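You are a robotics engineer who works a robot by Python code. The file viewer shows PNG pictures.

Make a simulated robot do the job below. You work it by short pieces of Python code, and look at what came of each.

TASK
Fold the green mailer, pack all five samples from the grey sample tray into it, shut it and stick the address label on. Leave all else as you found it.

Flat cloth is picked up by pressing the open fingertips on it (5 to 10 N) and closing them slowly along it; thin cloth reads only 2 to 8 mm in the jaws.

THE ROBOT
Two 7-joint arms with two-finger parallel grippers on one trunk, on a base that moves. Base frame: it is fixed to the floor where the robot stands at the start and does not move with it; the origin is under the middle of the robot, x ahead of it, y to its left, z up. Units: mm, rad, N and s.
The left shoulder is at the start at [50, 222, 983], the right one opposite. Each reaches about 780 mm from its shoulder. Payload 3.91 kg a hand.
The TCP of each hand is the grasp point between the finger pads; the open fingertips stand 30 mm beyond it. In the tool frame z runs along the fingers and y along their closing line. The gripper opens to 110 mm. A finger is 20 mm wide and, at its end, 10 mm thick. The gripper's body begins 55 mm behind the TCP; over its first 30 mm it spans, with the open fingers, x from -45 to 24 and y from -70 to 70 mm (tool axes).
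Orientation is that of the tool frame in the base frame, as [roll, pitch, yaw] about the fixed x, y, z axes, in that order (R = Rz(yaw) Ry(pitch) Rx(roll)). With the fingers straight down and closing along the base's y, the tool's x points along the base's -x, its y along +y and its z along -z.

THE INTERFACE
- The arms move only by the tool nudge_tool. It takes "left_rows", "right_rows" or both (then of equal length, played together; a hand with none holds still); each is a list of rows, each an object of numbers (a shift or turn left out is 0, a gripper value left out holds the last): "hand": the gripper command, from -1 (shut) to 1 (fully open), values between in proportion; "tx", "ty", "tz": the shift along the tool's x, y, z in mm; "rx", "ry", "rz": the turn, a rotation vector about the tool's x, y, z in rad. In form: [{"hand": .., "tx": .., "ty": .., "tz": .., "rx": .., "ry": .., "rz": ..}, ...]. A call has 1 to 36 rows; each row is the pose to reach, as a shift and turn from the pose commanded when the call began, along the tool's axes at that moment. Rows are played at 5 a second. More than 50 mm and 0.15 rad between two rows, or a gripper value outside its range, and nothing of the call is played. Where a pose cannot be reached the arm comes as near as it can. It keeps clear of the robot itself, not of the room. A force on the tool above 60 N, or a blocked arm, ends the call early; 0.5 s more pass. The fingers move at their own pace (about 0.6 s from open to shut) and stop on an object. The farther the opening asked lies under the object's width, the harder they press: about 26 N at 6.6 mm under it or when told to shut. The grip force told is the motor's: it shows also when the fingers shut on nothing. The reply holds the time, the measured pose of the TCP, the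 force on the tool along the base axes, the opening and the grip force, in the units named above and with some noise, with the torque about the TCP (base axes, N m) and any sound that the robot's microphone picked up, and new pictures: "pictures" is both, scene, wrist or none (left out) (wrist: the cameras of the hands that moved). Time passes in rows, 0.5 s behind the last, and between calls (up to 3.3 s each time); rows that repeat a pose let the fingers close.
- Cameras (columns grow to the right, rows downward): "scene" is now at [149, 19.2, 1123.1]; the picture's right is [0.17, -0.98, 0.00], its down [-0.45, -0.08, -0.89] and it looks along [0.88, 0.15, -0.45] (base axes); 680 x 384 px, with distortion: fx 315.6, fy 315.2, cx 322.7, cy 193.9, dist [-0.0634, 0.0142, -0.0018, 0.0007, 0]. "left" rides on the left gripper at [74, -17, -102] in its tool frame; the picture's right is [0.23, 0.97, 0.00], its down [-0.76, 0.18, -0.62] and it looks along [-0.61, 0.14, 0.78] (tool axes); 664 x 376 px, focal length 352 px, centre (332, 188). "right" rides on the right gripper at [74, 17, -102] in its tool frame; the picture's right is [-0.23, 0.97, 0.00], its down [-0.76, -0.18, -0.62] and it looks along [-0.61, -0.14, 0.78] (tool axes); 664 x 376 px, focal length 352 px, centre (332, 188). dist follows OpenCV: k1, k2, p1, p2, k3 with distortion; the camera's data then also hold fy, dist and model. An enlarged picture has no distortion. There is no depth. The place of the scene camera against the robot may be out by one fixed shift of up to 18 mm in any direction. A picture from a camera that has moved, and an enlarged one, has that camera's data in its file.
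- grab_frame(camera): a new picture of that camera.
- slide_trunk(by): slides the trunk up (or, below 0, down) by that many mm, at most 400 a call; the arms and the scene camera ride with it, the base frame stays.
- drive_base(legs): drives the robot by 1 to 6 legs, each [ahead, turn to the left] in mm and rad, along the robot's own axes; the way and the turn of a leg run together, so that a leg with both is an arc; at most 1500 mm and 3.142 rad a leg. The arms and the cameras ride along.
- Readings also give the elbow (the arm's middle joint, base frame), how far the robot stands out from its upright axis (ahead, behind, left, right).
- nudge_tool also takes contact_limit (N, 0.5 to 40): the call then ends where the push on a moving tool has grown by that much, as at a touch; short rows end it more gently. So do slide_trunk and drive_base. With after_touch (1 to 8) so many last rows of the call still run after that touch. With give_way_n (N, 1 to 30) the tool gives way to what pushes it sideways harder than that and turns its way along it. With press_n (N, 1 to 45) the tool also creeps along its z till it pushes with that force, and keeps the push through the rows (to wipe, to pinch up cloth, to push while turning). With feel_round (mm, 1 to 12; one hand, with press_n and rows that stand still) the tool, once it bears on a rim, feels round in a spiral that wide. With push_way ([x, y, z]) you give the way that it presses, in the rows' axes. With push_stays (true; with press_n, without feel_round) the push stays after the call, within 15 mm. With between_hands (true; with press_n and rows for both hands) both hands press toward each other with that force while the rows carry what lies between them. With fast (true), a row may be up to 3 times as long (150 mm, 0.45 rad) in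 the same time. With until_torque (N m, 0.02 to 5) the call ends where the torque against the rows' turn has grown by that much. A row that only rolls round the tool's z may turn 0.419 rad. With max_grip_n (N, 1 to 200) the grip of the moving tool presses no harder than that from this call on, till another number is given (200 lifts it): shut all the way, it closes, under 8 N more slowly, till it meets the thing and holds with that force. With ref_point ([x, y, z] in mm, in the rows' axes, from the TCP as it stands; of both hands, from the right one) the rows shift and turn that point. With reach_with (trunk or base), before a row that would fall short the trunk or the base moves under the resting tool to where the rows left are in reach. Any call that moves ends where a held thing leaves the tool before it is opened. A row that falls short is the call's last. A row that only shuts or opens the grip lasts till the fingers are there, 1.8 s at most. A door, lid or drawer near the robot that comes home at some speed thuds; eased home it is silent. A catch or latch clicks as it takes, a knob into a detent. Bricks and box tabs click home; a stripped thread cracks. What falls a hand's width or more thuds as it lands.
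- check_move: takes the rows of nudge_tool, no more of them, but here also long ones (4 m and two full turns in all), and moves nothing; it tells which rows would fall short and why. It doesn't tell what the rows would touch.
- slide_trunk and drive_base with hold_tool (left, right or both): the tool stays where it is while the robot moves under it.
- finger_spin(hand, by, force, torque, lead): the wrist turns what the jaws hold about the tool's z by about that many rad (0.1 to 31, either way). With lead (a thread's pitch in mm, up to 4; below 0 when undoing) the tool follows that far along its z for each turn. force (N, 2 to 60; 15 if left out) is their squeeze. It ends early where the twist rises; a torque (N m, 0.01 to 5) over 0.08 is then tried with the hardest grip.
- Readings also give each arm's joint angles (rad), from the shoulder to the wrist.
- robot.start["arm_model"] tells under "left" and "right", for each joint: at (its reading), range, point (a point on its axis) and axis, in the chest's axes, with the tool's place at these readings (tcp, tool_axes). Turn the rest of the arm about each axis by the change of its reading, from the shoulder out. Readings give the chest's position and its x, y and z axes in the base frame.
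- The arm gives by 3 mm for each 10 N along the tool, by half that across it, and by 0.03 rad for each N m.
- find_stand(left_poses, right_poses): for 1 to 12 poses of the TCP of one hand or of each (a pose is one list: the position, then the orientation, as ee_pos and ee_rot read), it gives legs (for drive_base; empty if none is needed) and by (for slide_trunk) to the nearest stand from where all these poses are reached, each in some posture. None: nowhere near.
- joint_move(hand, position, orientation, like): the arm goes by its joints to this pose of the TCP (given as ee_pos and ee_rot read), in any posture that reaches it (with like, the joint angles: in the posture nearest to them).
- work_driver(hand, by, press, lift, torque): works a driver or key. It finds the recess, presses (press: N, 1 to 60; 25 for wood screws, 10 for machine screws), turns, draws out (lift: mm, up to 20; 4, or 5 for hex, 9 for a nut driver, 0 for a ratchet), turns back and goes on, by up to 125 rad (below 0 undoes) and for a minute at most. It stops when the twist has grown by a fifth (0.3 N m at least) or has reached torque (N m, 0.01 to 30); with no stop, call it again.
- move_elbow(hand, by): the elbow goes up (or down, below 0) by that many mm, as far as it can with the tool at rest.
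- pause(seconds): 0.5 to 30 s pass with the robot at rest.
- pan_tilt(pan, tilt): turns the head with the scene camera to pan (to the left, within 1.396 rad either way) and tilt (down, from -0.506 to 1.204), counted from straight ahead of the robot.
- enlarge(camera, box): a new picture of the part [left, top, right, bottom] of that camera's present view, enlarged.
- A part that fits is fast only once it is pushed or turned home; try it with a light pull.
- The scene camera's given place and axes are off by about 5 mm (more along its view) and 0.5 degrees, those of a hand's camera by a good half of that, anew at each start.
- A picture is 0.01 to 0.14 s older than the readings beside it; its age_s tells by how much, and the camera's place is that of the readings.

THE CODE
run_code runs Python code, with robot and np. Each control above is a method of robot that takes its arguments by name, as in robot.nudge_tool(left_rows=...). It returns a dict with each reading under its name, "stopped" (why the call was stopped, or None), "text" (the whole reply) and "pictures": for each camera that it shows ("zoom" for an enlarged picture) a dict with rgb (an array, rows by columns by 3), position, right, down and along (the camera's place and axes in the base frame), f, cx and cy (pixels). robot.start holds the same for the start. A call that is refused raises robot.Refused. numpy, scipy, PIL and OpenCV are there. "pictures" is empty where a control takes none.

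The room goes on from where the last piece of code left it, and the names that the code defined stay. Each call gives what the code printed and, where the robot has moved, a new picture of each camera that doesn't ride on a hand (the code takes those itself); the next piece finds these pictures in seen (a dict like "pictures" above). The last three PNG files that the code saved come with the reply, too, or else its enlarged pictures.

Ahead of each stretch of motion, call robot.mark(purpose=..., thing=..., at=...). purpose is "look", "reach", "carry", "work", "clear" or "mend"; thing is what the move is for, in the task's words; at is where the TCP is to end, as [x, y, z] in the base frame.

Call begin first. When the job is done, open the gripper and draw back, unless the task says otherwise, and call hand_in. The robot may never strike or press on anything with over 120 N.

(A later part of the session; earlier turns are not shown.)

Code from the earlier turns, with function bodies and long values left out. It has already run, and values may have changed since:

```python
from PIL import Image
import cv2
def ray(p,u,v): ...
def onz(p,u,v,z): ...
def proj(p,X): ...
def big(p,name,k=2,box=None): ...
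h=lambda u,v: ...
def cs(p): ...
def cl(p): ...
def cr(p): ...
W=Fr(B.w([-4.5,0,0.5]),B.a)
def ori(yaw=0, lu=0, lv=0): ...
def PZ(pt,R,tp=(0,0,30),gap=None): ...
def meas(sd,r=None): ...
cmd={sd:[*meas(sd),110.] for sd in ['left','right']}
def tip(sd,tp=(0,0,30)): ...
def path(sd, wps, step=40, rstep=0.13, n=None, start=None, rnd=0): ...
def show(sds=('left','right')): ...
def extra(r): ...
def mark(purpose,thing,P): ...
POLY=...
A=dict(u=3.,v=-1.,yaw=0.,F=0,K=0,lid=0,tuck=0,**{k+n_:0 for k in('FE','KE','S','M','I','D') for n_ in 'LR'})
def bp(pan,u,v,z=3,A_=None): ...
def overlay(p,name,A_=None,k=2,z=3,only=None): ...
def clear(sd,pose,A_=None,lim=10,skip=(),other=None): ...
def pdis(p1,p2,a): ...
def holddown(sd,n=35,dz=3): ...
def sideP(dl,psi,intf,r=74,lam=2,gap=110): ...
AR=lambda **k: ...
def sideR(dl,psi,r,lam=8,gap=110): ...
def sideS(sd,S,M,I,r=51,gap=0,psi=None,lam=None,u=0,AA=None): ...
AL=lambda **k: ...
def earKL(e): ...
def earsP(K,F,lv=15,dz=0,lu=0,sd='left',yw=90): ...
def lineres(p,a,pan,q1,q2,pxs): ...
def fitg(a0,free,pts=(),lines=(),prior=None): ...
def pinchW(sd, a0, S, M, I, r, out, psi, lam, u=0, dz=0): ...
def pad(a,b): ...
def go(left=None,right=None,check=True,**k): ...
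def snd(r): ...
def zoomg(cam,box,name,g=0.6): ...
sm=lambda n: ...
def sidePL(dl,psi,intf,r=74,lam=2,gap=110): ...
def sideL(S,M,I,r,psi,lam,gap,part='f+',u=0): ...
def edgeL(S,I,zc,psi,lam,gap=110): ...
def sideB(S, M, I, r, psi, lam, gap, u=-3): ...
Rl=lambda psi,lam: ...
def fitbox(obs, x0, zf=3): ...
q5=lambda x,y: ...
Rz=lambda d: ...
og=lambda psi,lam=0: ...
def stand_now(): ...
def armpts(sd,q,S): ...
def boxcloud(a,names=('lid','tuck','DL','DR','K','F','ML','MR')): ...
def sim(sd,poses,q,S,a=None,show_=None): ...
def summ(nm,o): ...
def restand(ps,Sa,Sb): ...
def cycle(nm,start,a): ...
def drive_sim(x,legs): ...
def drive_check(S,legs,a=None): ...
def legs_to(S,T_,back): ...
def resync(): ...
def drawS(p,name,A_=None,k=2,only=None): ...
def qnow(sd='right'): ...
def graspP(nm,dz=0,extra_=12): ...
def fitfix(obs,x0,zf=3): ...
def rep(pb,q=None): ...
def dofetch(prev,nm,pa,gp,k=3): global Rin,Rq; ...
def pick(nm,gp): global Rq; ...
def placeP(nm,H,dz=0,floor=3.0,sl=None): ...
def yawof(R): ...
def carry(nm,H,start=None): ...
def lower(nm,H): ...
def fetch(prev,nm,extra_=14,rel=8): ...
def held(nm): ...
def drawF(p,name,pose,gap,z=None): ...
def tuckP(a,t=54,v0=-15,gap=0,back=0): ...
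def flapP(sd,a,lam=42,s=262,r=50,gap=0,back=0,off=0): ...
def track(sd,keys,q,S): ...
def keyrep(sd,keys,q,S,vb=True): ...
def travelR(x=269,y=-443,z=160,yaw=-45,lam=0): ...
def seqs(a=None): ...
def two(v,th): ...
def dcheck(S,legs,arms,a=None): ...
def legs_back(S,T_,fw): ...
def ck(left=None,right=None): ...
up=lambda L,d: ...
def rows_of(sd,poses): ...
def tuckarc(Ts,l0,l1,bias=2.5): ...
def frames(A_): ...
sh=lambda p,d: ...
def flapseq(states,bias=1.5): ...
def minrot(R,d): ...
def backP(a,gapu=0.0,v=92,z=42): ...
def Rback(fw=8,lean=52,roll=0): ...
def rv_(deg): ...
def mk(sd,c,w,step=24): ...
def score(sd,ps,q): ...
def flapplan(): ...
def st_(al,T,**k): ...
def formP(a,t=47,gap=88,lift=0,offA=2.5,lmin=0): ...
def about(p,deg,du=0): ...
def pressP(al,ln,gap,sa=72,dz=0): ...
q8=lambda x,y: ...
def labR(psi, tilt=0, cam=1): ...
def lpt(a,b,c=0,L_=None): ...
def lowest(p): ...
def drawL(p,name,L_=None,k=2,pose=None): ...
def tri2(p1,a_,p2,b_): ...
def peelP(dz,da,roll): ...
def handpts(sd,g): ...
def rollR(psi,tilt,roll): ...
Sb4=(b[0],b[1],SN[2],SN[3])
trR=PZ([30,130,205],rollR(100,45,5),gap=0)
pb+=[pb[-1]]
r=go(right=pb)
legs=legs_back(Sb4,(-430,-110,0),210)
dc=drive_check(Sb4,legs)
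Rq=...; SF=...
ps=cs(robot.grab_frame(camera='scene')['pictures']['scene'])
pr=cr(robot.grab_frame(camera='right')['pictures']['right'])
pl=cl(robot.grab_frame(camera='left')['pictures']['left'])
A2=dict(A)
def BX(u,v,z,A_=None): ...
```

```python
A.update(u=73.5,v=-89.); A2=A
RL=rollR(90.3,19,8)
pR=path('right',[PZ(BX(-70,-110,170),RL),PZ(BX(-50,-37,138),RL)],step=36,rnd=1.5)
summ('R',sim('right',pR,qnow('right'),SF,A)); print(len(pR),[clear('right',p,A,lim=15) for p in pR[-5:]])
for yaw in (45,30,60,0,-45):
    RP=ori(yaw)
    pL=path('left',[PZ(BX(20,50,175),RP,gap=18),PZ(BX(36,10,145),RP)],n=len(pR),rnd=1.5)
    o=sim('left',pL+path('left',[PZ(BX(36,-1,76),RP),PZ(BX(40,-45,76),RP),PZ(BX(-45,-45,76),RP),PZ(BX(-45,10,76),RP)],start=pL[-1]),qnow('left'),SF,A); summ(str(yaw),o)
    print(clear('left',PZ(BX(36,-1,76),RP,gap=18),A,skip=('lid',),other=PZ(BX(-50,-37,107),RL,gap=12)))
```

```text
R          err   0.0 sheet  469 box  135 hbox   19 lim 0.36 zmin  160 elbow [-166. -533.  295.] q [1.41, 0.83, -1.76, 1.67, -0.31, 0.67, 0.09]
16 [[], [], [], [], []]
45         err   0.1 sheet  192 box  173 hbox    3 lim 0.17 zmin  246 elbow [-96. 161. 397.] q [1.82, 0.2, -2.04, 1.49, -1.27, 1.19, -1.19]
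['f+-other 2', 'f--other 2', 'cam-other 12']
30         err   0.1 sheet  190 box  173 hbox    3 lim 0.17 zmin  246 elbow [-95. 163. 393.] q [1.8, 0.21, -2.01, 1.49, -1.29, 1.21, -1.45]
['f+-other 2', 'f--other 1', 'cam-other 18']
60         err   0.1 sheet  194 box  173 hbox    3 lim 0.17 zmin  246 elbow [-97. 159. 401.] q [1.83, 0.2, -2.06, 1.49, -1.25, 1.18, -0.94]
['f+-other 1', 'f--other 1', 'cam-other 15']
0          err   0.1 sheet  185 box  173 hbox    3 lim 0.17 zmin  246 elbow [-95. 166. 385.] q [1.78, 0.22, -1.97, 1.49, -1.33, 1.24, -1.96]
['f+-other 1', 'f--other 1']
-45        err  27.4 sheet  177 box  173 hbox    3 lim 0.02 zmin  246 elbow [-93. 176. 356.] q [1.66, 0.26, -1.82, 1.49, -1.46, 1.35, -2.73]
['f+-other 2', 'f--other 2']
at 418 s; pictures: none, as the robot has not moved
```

```python
RP=ori(35)
pL=path('left',[PZ(BX(20,55,175),RP,gap=22),PZ(BX(37,12,140),RP)],n=len(pR),rnd=1.5)
print([clear('left',a,A,other=b) for a,b in zip(pL,pR)][-6:])
print(clear('left',PZ(BX(36,-1,76),RP,gap=22),A,skip=('lid',),other=PZ(BX(-50,-37,107),RL,gap=12)))
mark('carry','address label',pR[-1][0])
go(pL,pR)
ps=cs(robot.grab_frame(camera='scene')['pictures']['scene']); big(ps,'s.png')
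pr=cr(robot.grab_frame(camera='right')['pictures']['right']); big(pr,'r.png')
pl=cl(robot.grab_frame(camera='left')['pictures']['left']); overlay(pl,'l.png',only=['lid'])
```

```text
[[], [], [], [], [], ['f+-other 25', 'f--other 19']]
['f+-other 1', 'f--other 1', 'cam-other 14']
t 421.7 stopped: None []
 left: tip [110.7 -77.3 140.3] cmd-meas [-0.3  0.6 -0.3] ang 0.2 F [-0.6 -0.2  0.4] gap 22.0 grip 0.1 elbow [-93.4 124.3 394.3]
 right: tip [  24.  -125.   137.8] cmd-meas [-0.4 -1.3  0.2] ang 0.2 F [-0.3  0.6  1.3] gap 0.0 grip 24.3 elbow [-166.2 -534.6  296.5]
at 422 s; pictures: scene, s.png, r.png, l.png
```

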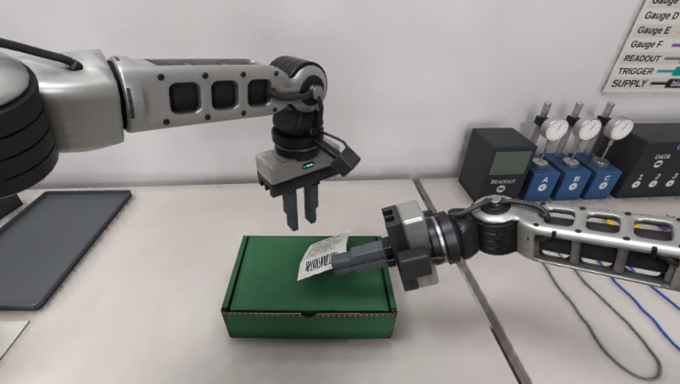

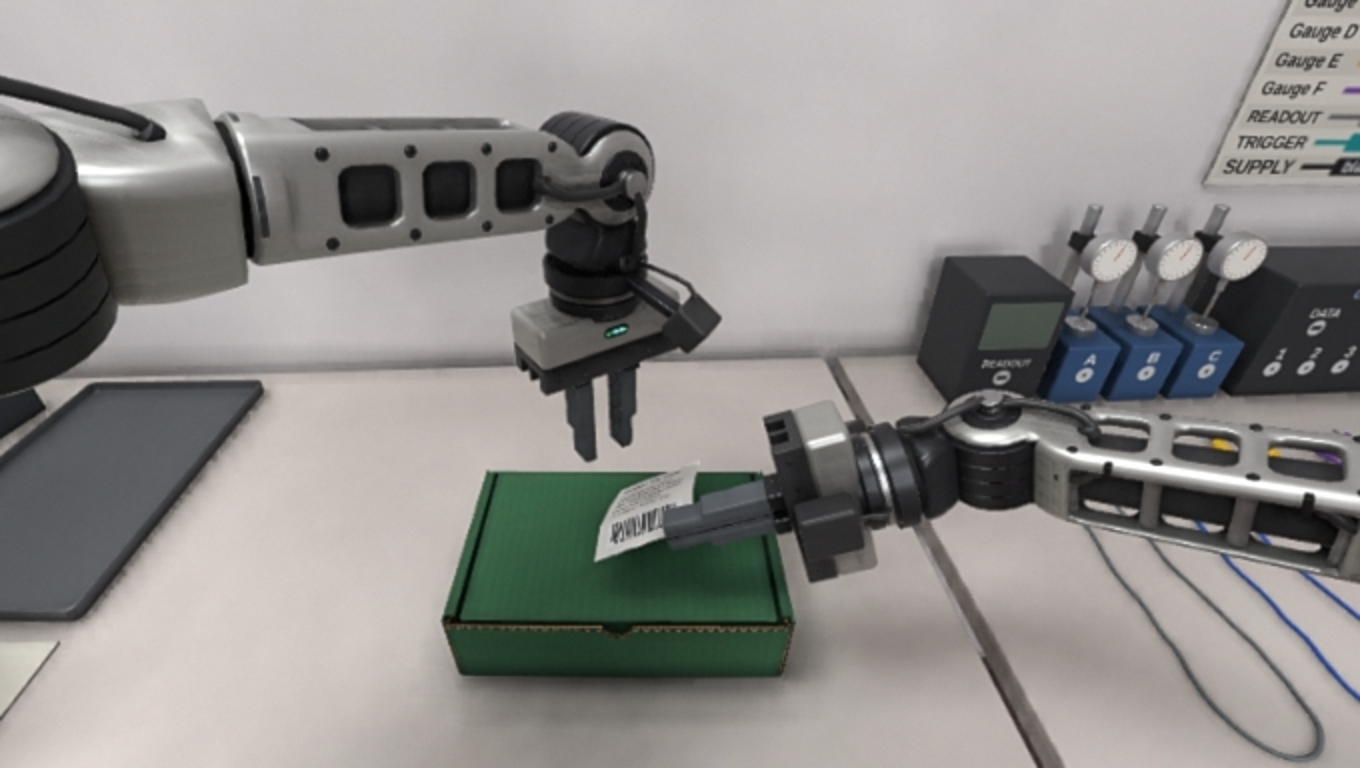

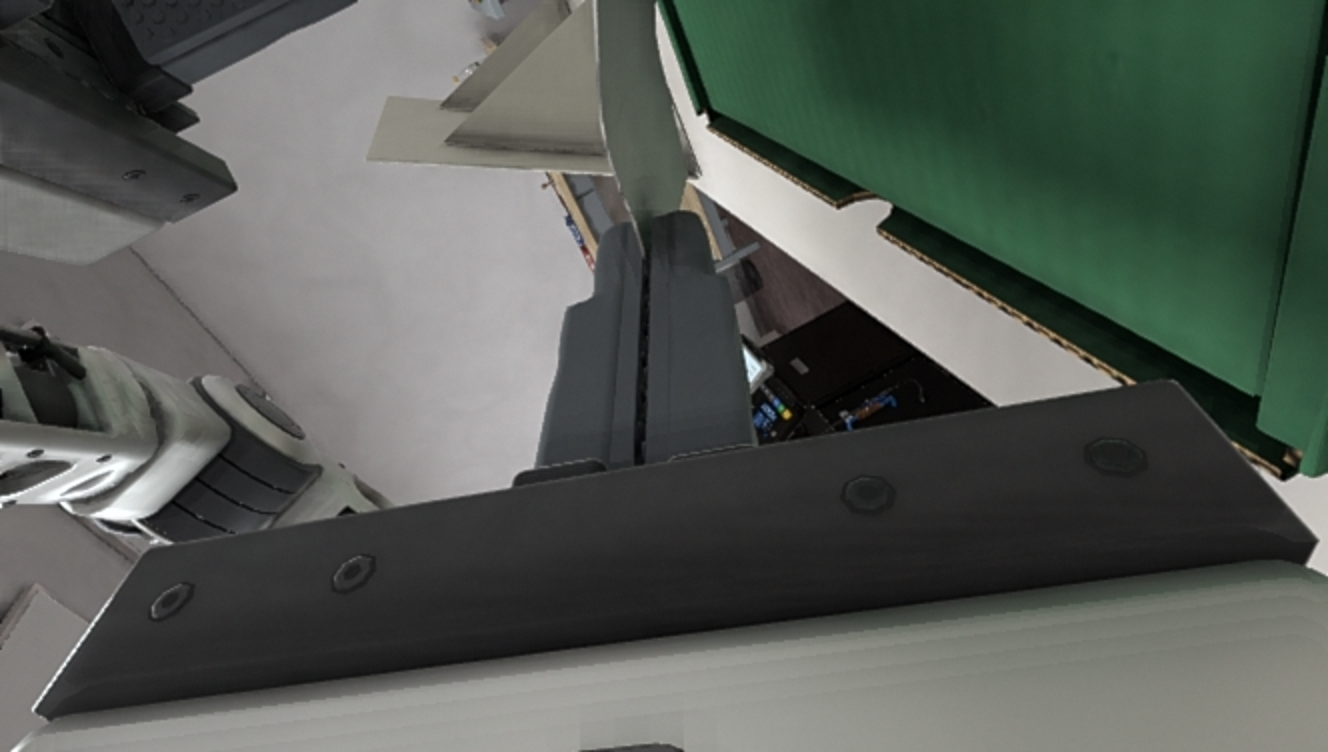

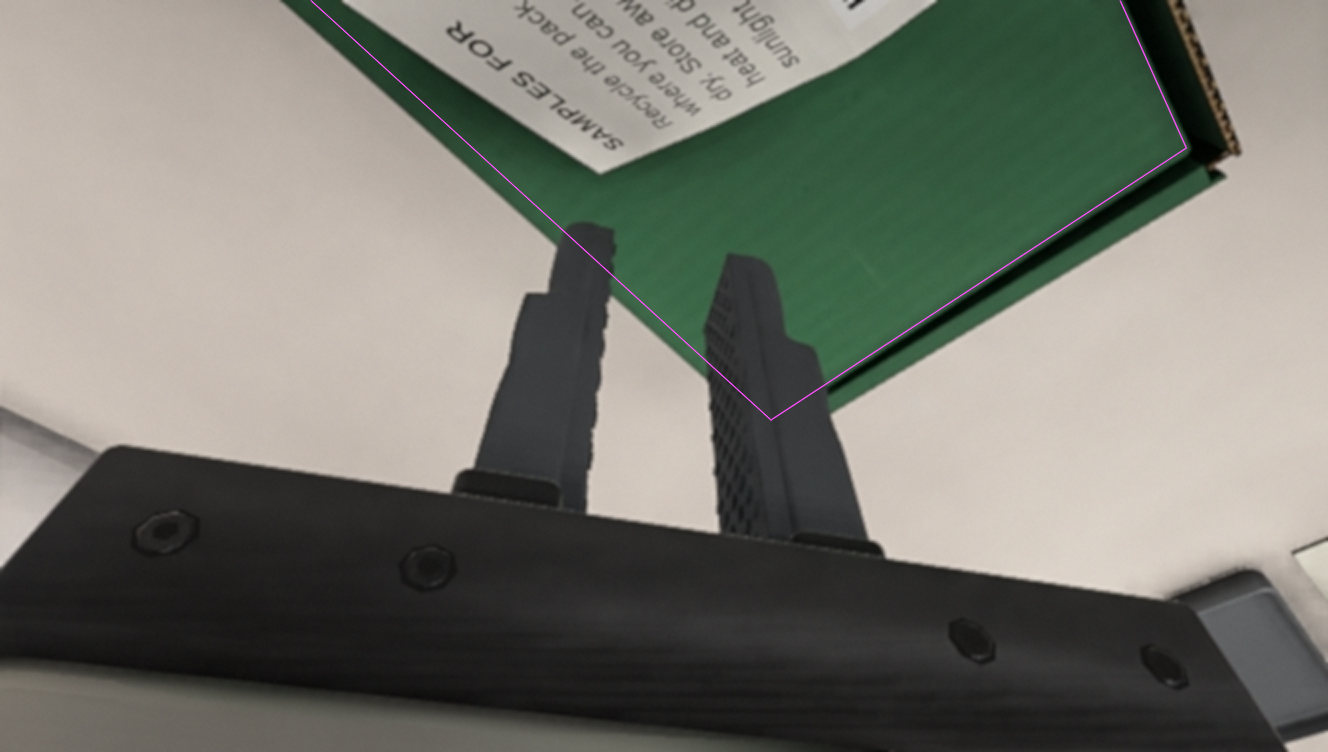

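```python
Zs=zoomg('scene',[270,215,390,295],'zs.png',0.9)
print(Zs['rgb'].shape)
Zl=zoomg('left',[150,0,490,130],'zl.png',0.9); print(Zl['rgb'].shape)
```

```text
(385, 680, 3)
(376, 664, 3)
at 422 s; pictures: zs.png, zl.png
```

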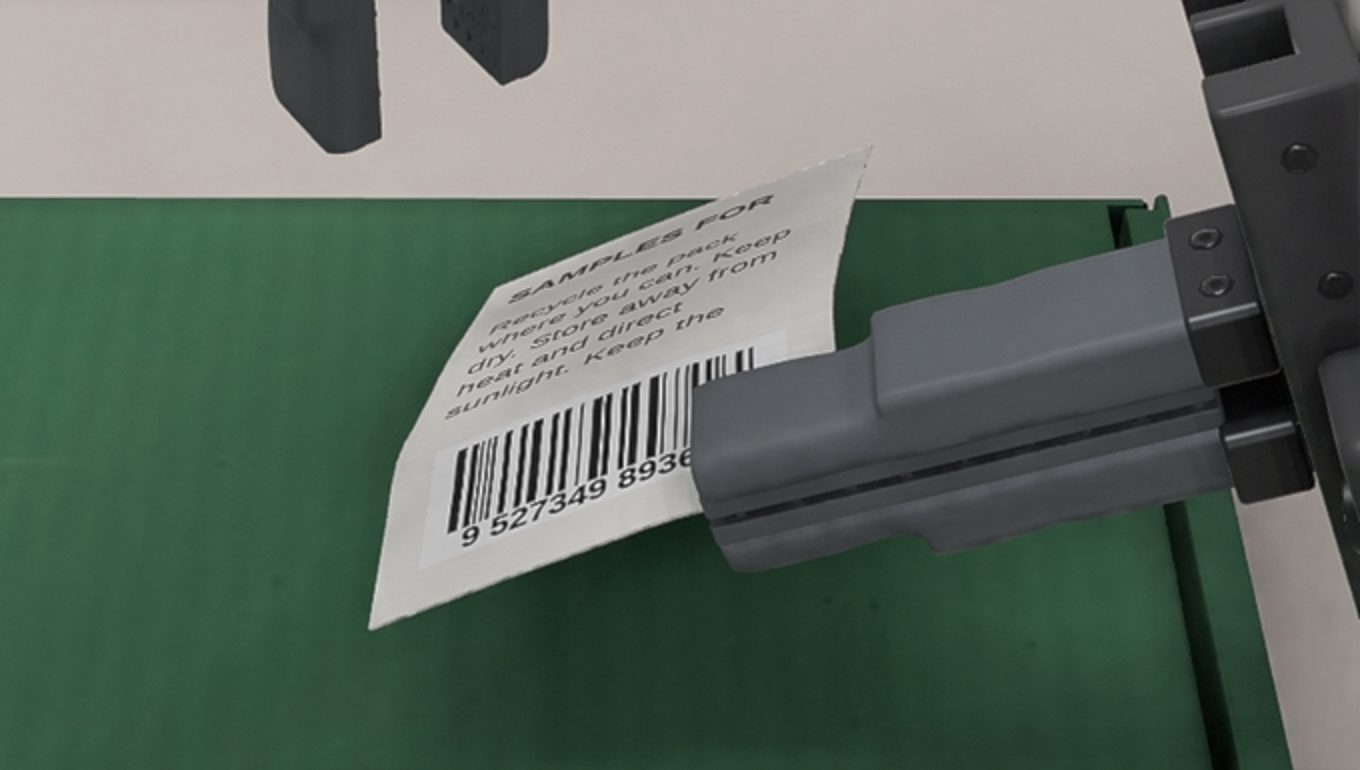

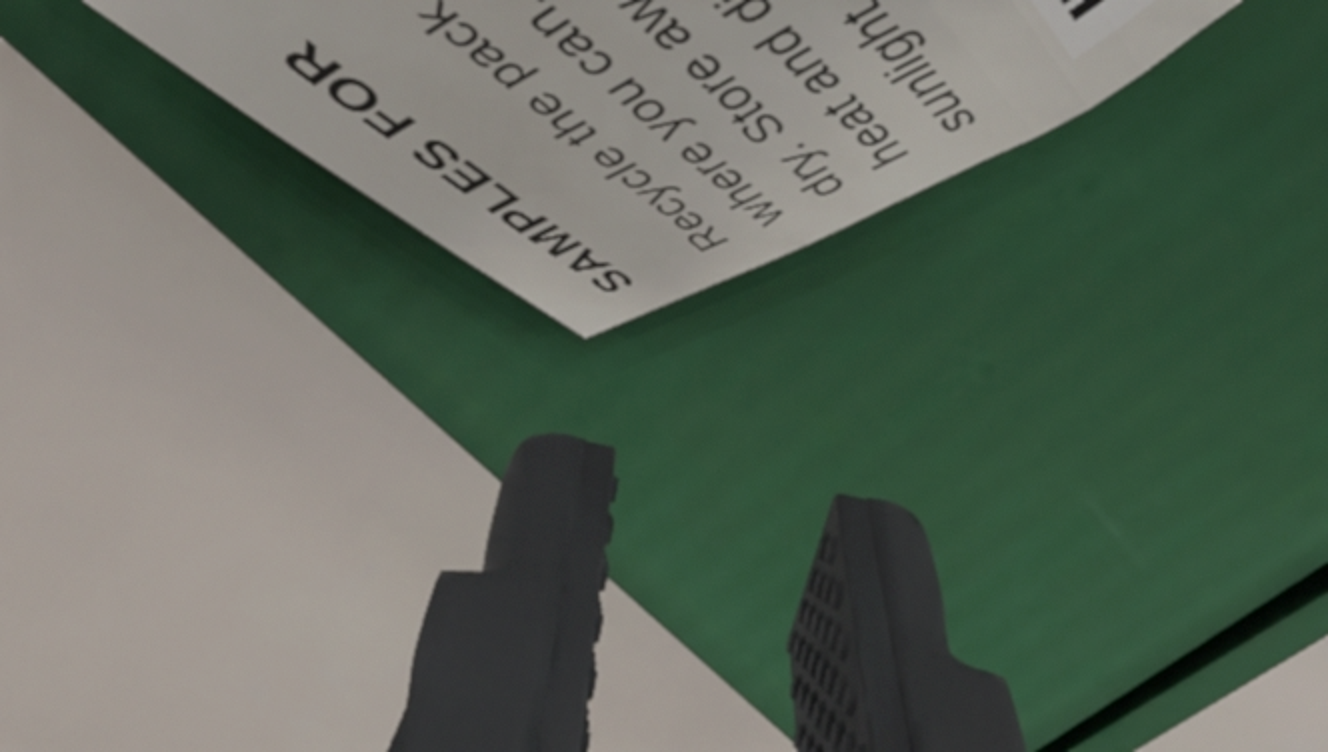

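```python
C0=BX(0,0,76)
for nm,a,b in [('BL',(495,288),(586,338)),('S',(510,299),(622,287)),('R',(772,198),(298,56)),('sunl',(447,413),(966,125)),('barcode TL',(436,452),(1075,53))]:
    x,y=tri2(Zs,a,Zl,b); print(nm,(x-C0).round(1),(y-C0).round(1))
for nm,a in [('BR',(873,146)),('FL',(369,630))]:
    o,d=ray(Zs,*h(*a)); print(nm,[ (W.l(o+d*(W.w([0,0,z])[2]-o[2])/d[2])-C0).round().tolist() for z in (105,110,115,120,125,130)])
print(tip('right')-C0,tip('left')-C0)
```

```text
BL [53.4  4.   0. ] [52.8  2.  -0.7]
S [41.8  0.6  8.4] [41.2 -1.9  7.6]
R [ 42.7 -46.   32.2] [ 42.4 -49.6  32.2]
sunl [-6.5  8.9 29.5] [-7.2  6.  28.6]
barcode TL [-19.6   9.8  34.4] [-20.5   6.3  33.3]
BR [[60.0, -65.0, 29.0], [55.0, -65.0, 34.0], [49.0, -64.0, 39.0], [43.0, -63.0, 44.0], [37.0, -63.0, 49.0], [32.0, -62.0, 54.0]]
FL [[-51.0, 18.0, 29.0], [-55.0, 18.0, 34.0], [-59.0, 17.0, 39.0], [-63.0, 17.0, 44.0], [-67.0, 16.0, 49.0], [-72.0, 16.0, 54.0]]
[-49.5 -36.   61.8] [37.2 11.7 64.3]
at 422 s; pictures: none, as the robot has not moved
```

```python
def drawpts(Z,pts,name):
    big(Z,name); im=np.array(Image.open(name))
    for P in pts:
        uv=(proj(Z,W.w(P))+.5)*2-.5; cv2.circle(im,tuple(np.round(uv).astype(int).tolist()),4,(255,0,255),1,cv2.LINE_AA); print(uv.round())
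    Image.fromarray(im).save(name)
pts=[tip('right',(x,0,30)) for x in (-10,10)]+[tip('left',(x,y,30)) for x in (-10,10) for y in (-11,11)]+[BX(77,-114,76),BX(80,-127,78)]
drawpts(Zs,pts,'zs.png')
drawpts(Zl,[tip('left',(x,y,30)) for x in (-10,10) for y in (-11,11)],'zl.png')
Z3=zoomg('scene',[298,236,328,254],'z3.png',0.7)
```

```text
[733. 521.]
[734. 431.]
[460.  23.]
[350.  69.]
[524.  84.]
[412. 133.]
[1112.  201.]
[1178.  183.]
[599. 600.]
[787. 636.]
[633. 441.]
[836. 484.]
at 422 s; pictures: zs.png, zl.png, z3.png
```

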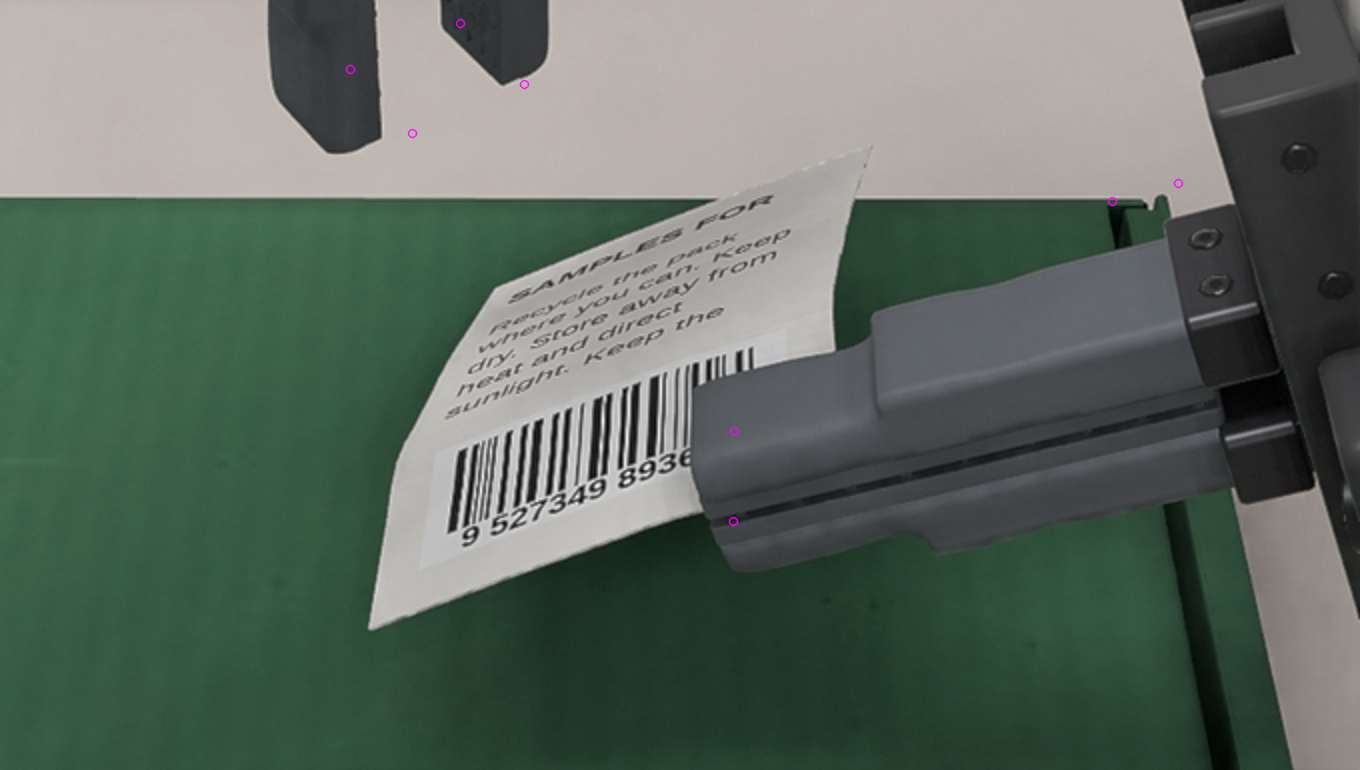

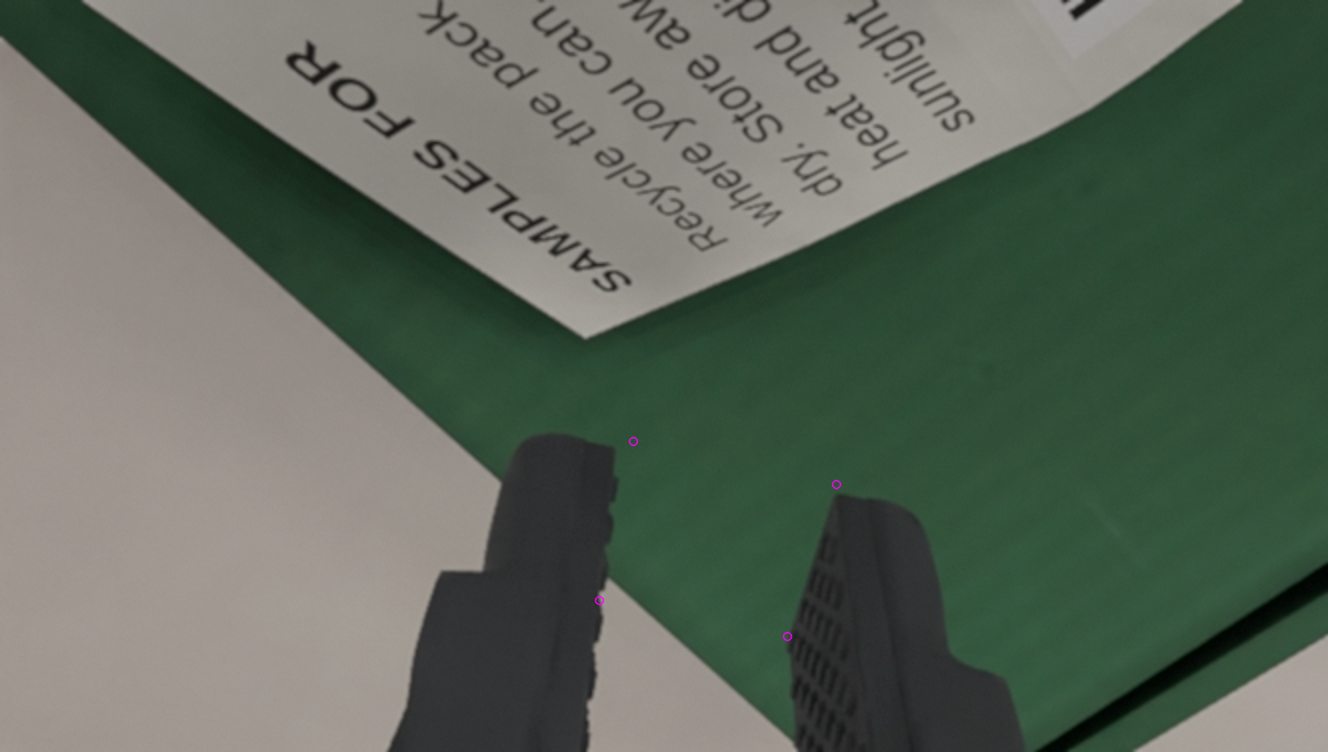

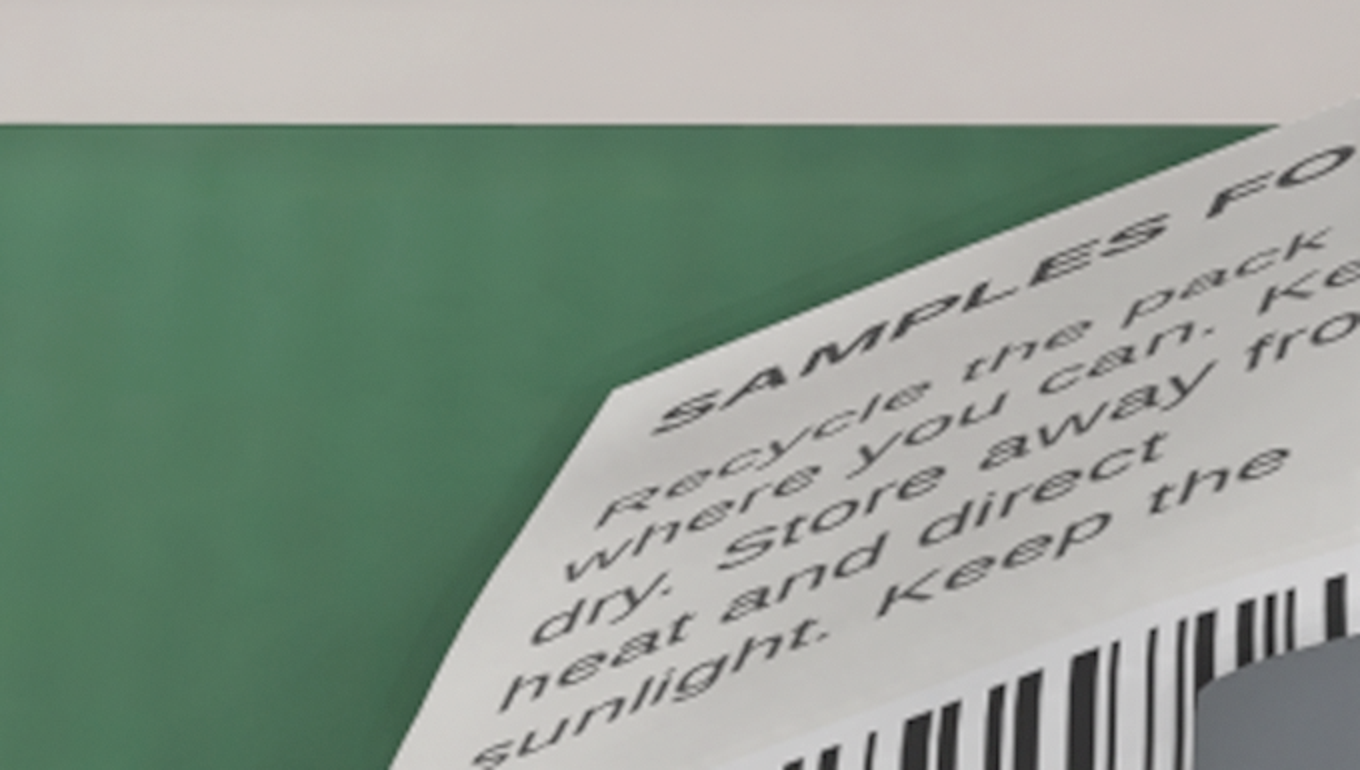

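```python
RL2=rollR(93,17,4)
p=path('right',[PZ(BX(-52,-38,121),RL2)],n=4)
print(clear('right',p[-1],A,lim=15))
mark('carry','address label',p[-1][0])
go(right=p)
def lookL():
    global Zs,Zl
    Zs=zoomg('scene',[270,225,390,305],'zs.png',0.9)
    Zl=cl(robot.grab_frame(camera='left')['pictures']['left']); big(Zl,'zl.png')
lookL()
```

```text
['body-SR 14', 'body-MR 14', 'label-lid 9']
t 422.8 stopped: None []
 left: tip [110.8 -76.9 140.5] cmd-meas [-0.4  0.2 -0.5] ang 0.1 F [-0.7  0.2 -1. ] gap 22.0 grip 0.0 elbow [-91.3 126.4 394.7]
 right: tip [  20.7 -125.6  120.8] cmd-meas [ 1.1 -1.6  0.3] ang 0.3 F [-0.3 -0.3 -0.1] gap 0.0 grip 24.5 elbow [-167. -526.  273.]
at 423 s; pictures: scene, zs.png, zl.png
```

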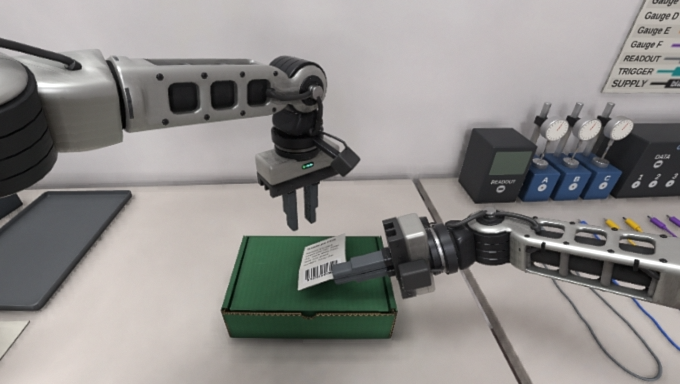

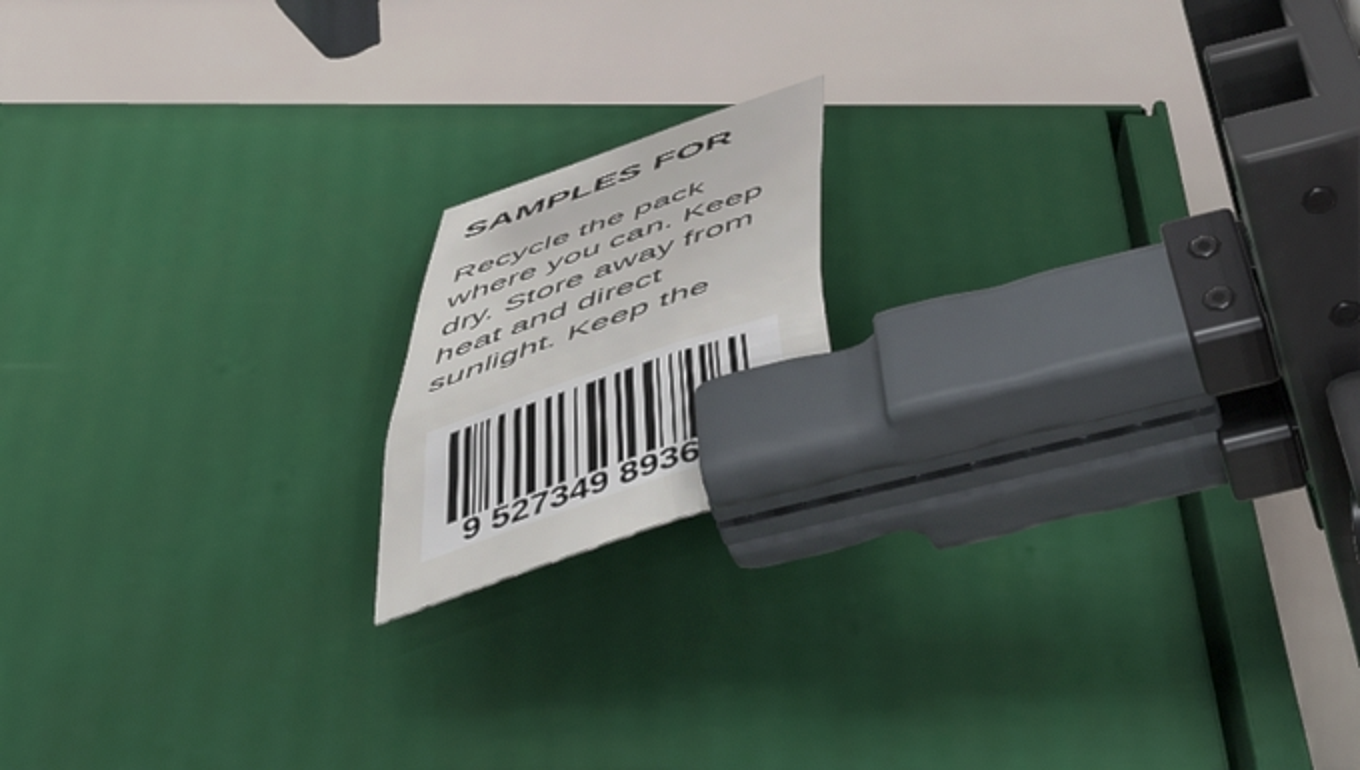

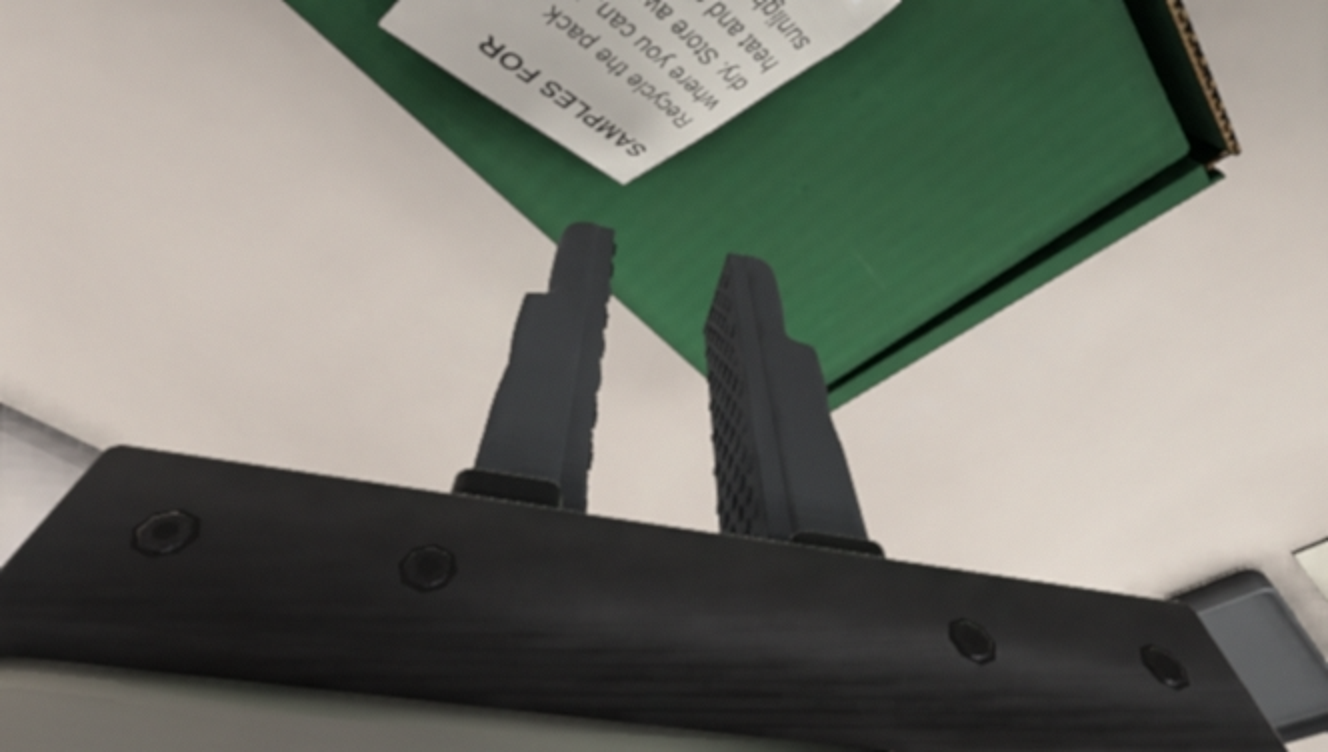

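```python
for nm,a,b in [('BL',(444+24,210),(625,184)),('BR',(823+24,76),(379,22)),('sunl',(430+24,386),(806,44))]:
    x,y=tri2(Zs,a,Zl,b); print(nm,(x-C0).round(1),(y-C0).round(1))
for nm,a in [('FL',(375+24,625)),('Lbend',(388+24,432))]:
    o,d=ray(Zs,*h(*a)); print(nm,[ (W.l(o+d*(W.w([0,0,z])[2]-o[2])/d[2])-C0).round().tolist() for z in (90,95,100,105,110)])
for tilt,roll,zz in [(17,4,113),(17,4,110),(19,4,108),(21,4,105),(15,4,115),(12,4,120),(19,0,108)]:
    p=PZ(BX(-51,-37,zz),rollR(93,tilt,roll),gap=12); print(tilt,roll,zz,clear('right',p,A,lim=15))
```

```text
BL [49.8  8.9 -0.8] [50.   9.4 -0.7]
BR [ 54.8 -60.2  28. ] [ 54.7 -60.8  28. ]
sunl [-11.2   7.9  18.6] [-11.3   7.5  18.5]
FL [[-55.0, 14.0, 14.0], [-59.0, 14.0, 19.0], [-63.0, 13.0, 24.0], [-67.0, 13.0, 29.0], [-71.0, 13.0, 34.0]]
Lbend [[-17.0, 15.0, 14.0], [-21.0, 14.0, 19.0], [-26.0, 14.0, 24.0], [-30.0, 13.0, 29.0], [-35.0, 13.0, 34.0]]
17 4 113 ['body-FER 13', 'body-SR 9', 'body-MR 9', 'label-lid 1']
17 4 110 ['body-FER 12', 'body-SR 9', 'body-MR 9', 'body-IR 15', 'label-lid -1']
19 4 108 ['body-FER 14', 'body-SR 10', 'body-MR 10', 'label-lid -1']
21 4 105 ['body-FER 15', 'body-SR 11', 'body-MR 11', 'label-lid -1', 'label-tuck 14']
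15 4 115 ['body-FER 11', 'body-SR 8', 'body-MR 8', 'body-IR 14', 'label-lid 5']
12 4 120 ['body-FER 9', 'body-SR 5', 'body-MR 5', 'body-IR 12', 'label-lid 12']
19 0 108 ['body-FER 14', 'body-SR 10', 'body-MR 10', 'label-lid 1']
at 423 s; pictures: none, as the robot has not moved
```

```python
RL3=rollR(95,18,3); RP=ori(0.3)
pR=path('right',[PZ(BX(-48,-33,110),RL3)],n=6)
pL=path('left',[PZ(BX(42,-16,120),RP,gap=26),PZ(BX(43,-18,102),RP)],n=6)
pL=[(a[0],b[1],b[2]) for a,b in zip(path('left',[PZ(BX(42,-14,122),ori(10)),PZ(BX(43,-18,102),RP)],n=6,rnd=1),path('left',[PZ(BX(43,-18,102),RP,gap=26)],n=6))]
print([clear('left',a,A,other=b) for a,b in zip(pL,pR)], clear('right',pR[-1],A))
print(clear('left',PZ(BX(43,-18,76),RP,gap=26),A,skip=('lid',),other=pR[-1]))
summ('L',sim('left',pL+path('left',[PZ(BX(43,-18,74),RP),PZ(BX(-50,-18,74),RP)],start=pL[-1]),qnow('left'),SF,A))
mark('carry','address label',pR[-1][0])
go(pL,pR); lookL()
```

```text
[['f--other 23'], ['f--other 18'], ['f+-other 22', 'f--other 13'], ['f+-other 17', 'f--other 7'], ['f+-other 10', 'f--other 1'], ['f+-other 2', 'f--other 1']] ['body-FER 9', 'body-SR 5', 'body-MR 5', 'label-lid -1']
['f+-other 1', 'f--other 1']
L          err   0.3 sheet  213 box  171 hbox    1 lim 0.38 zmin  244 elbow [-90. 144. 378.] q [1.75, 0.15, -1.94, 1.44, -1.35, 1.26, -1.92]
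t 424.4 stopped: None []
 left: tip [ 115.9 -106.4  103.1] cmd-meas [ 0.7 -0.4 -1.1] ang 0.4 F [ 0.9 -0.2  0.5] gap 26.1 grip 0.1 elbow [-87.   94.4 367.3]
 right: tip [  23.9 -121.6  109.6] cmd-meas [ 1.8 -0.7  0.4] ang 0.2 F [ 0.2 -0.1  0.5] gap 0.0 grip 24.4 elbow [-157.1 -515.9  272.3]
at 424 s; pictures: scene, zs.png, zl.png
```

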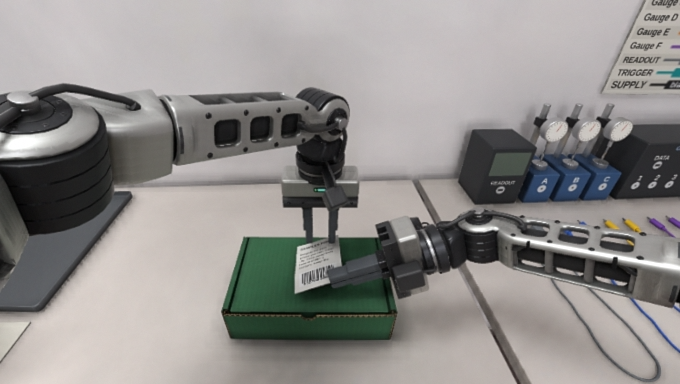

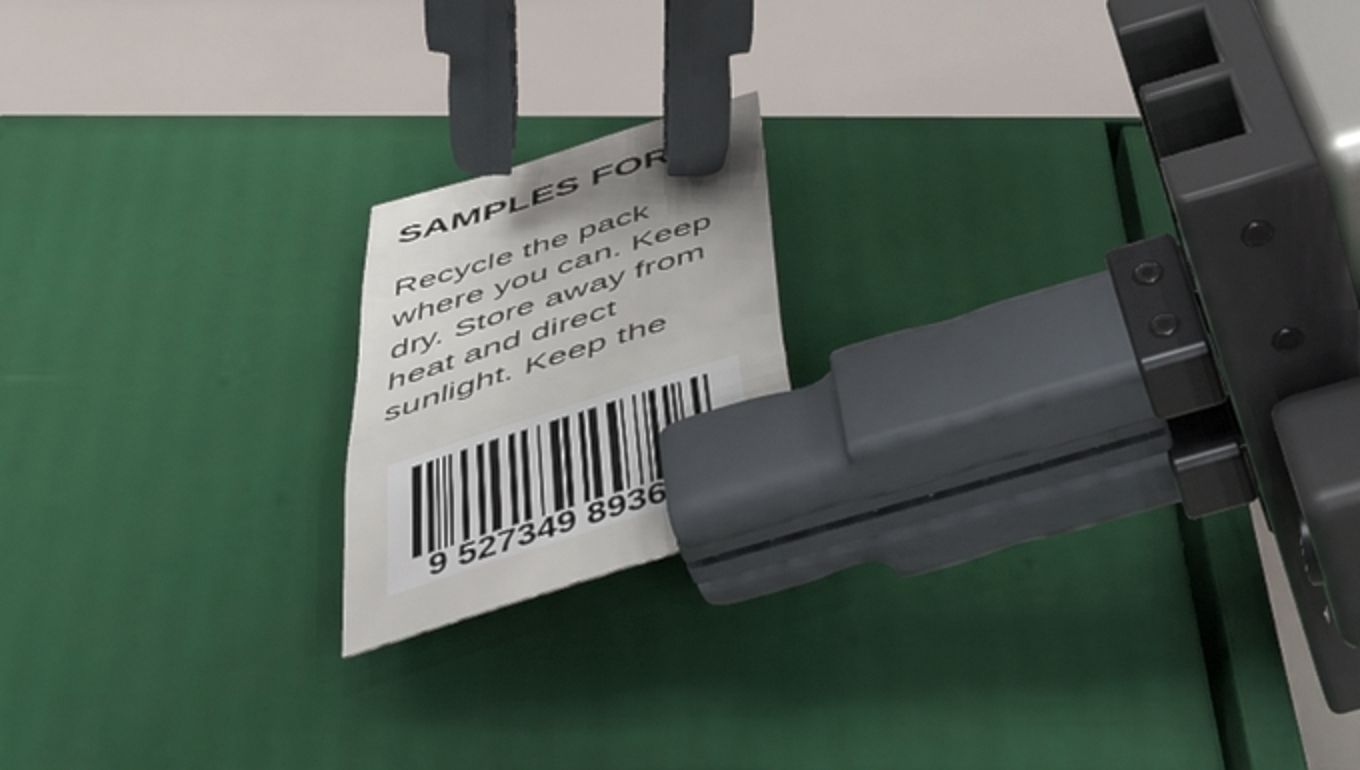

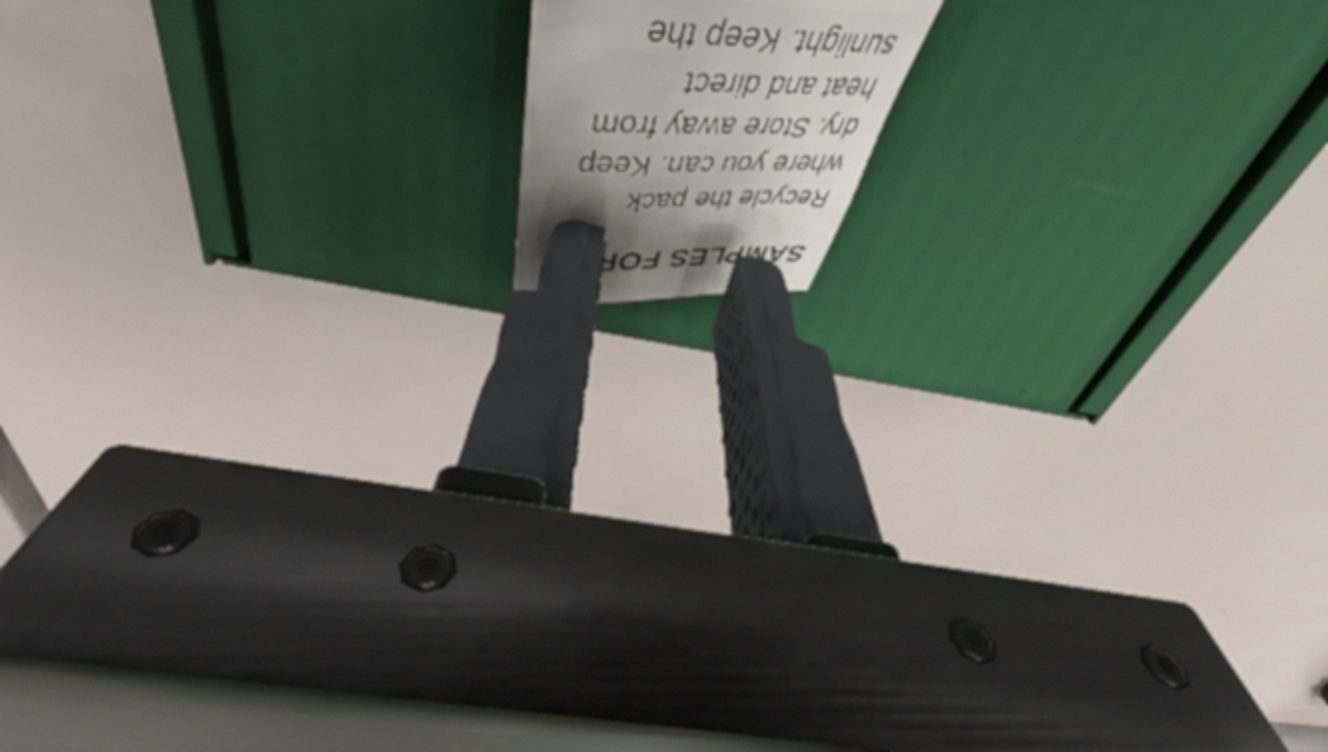

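```python
print(W.l(onz(Zl,*h(808,290),W.w([0,0,76])[2]))-C0)
p=path('left',[PZ(BX(43,-17,84),RP)],step=5)
p+=path('left',[PZ(BX(43,-17,70),RP)],step=2.5,start=p[-1])
mark('work','address label',PZ(BX(43,-17,76),RP)[0])
go(left=p,contact_limit=6); lookL()
```

```text
[53.1 23.4  0. ]
t 426.8 stopped: stopped in row 10 (left hand): the force on the tool changed by as much as was asked; the commanded pose now lies on the row's line, as far along as the tool got ["stopped in row 10 (left hand): the force on the tool changed by as much as was asked; the commanded pose now lies on the row's line, as far along as the tool got"]
 left: tip [ 115.8 -106.2   78.3] cmd-meas [-0.   0.1 -0.4] ang 0.0 F [ 0.1 -0.3  0.8] gap 26.1 grip 0.0 elbow [-87.5  93.6 356.5]
 right: tip [  27.  -121.8  108.3] cmd-meas [-1.3 -0.5  1.5] ang 0.5 F [ 0.8 -0.4 -0.2] gap 0.0 grip 24.6 elbow [-155.9 -517.4  272.7]
at 427 s; pictures: scene, zs.png, zl.png
```

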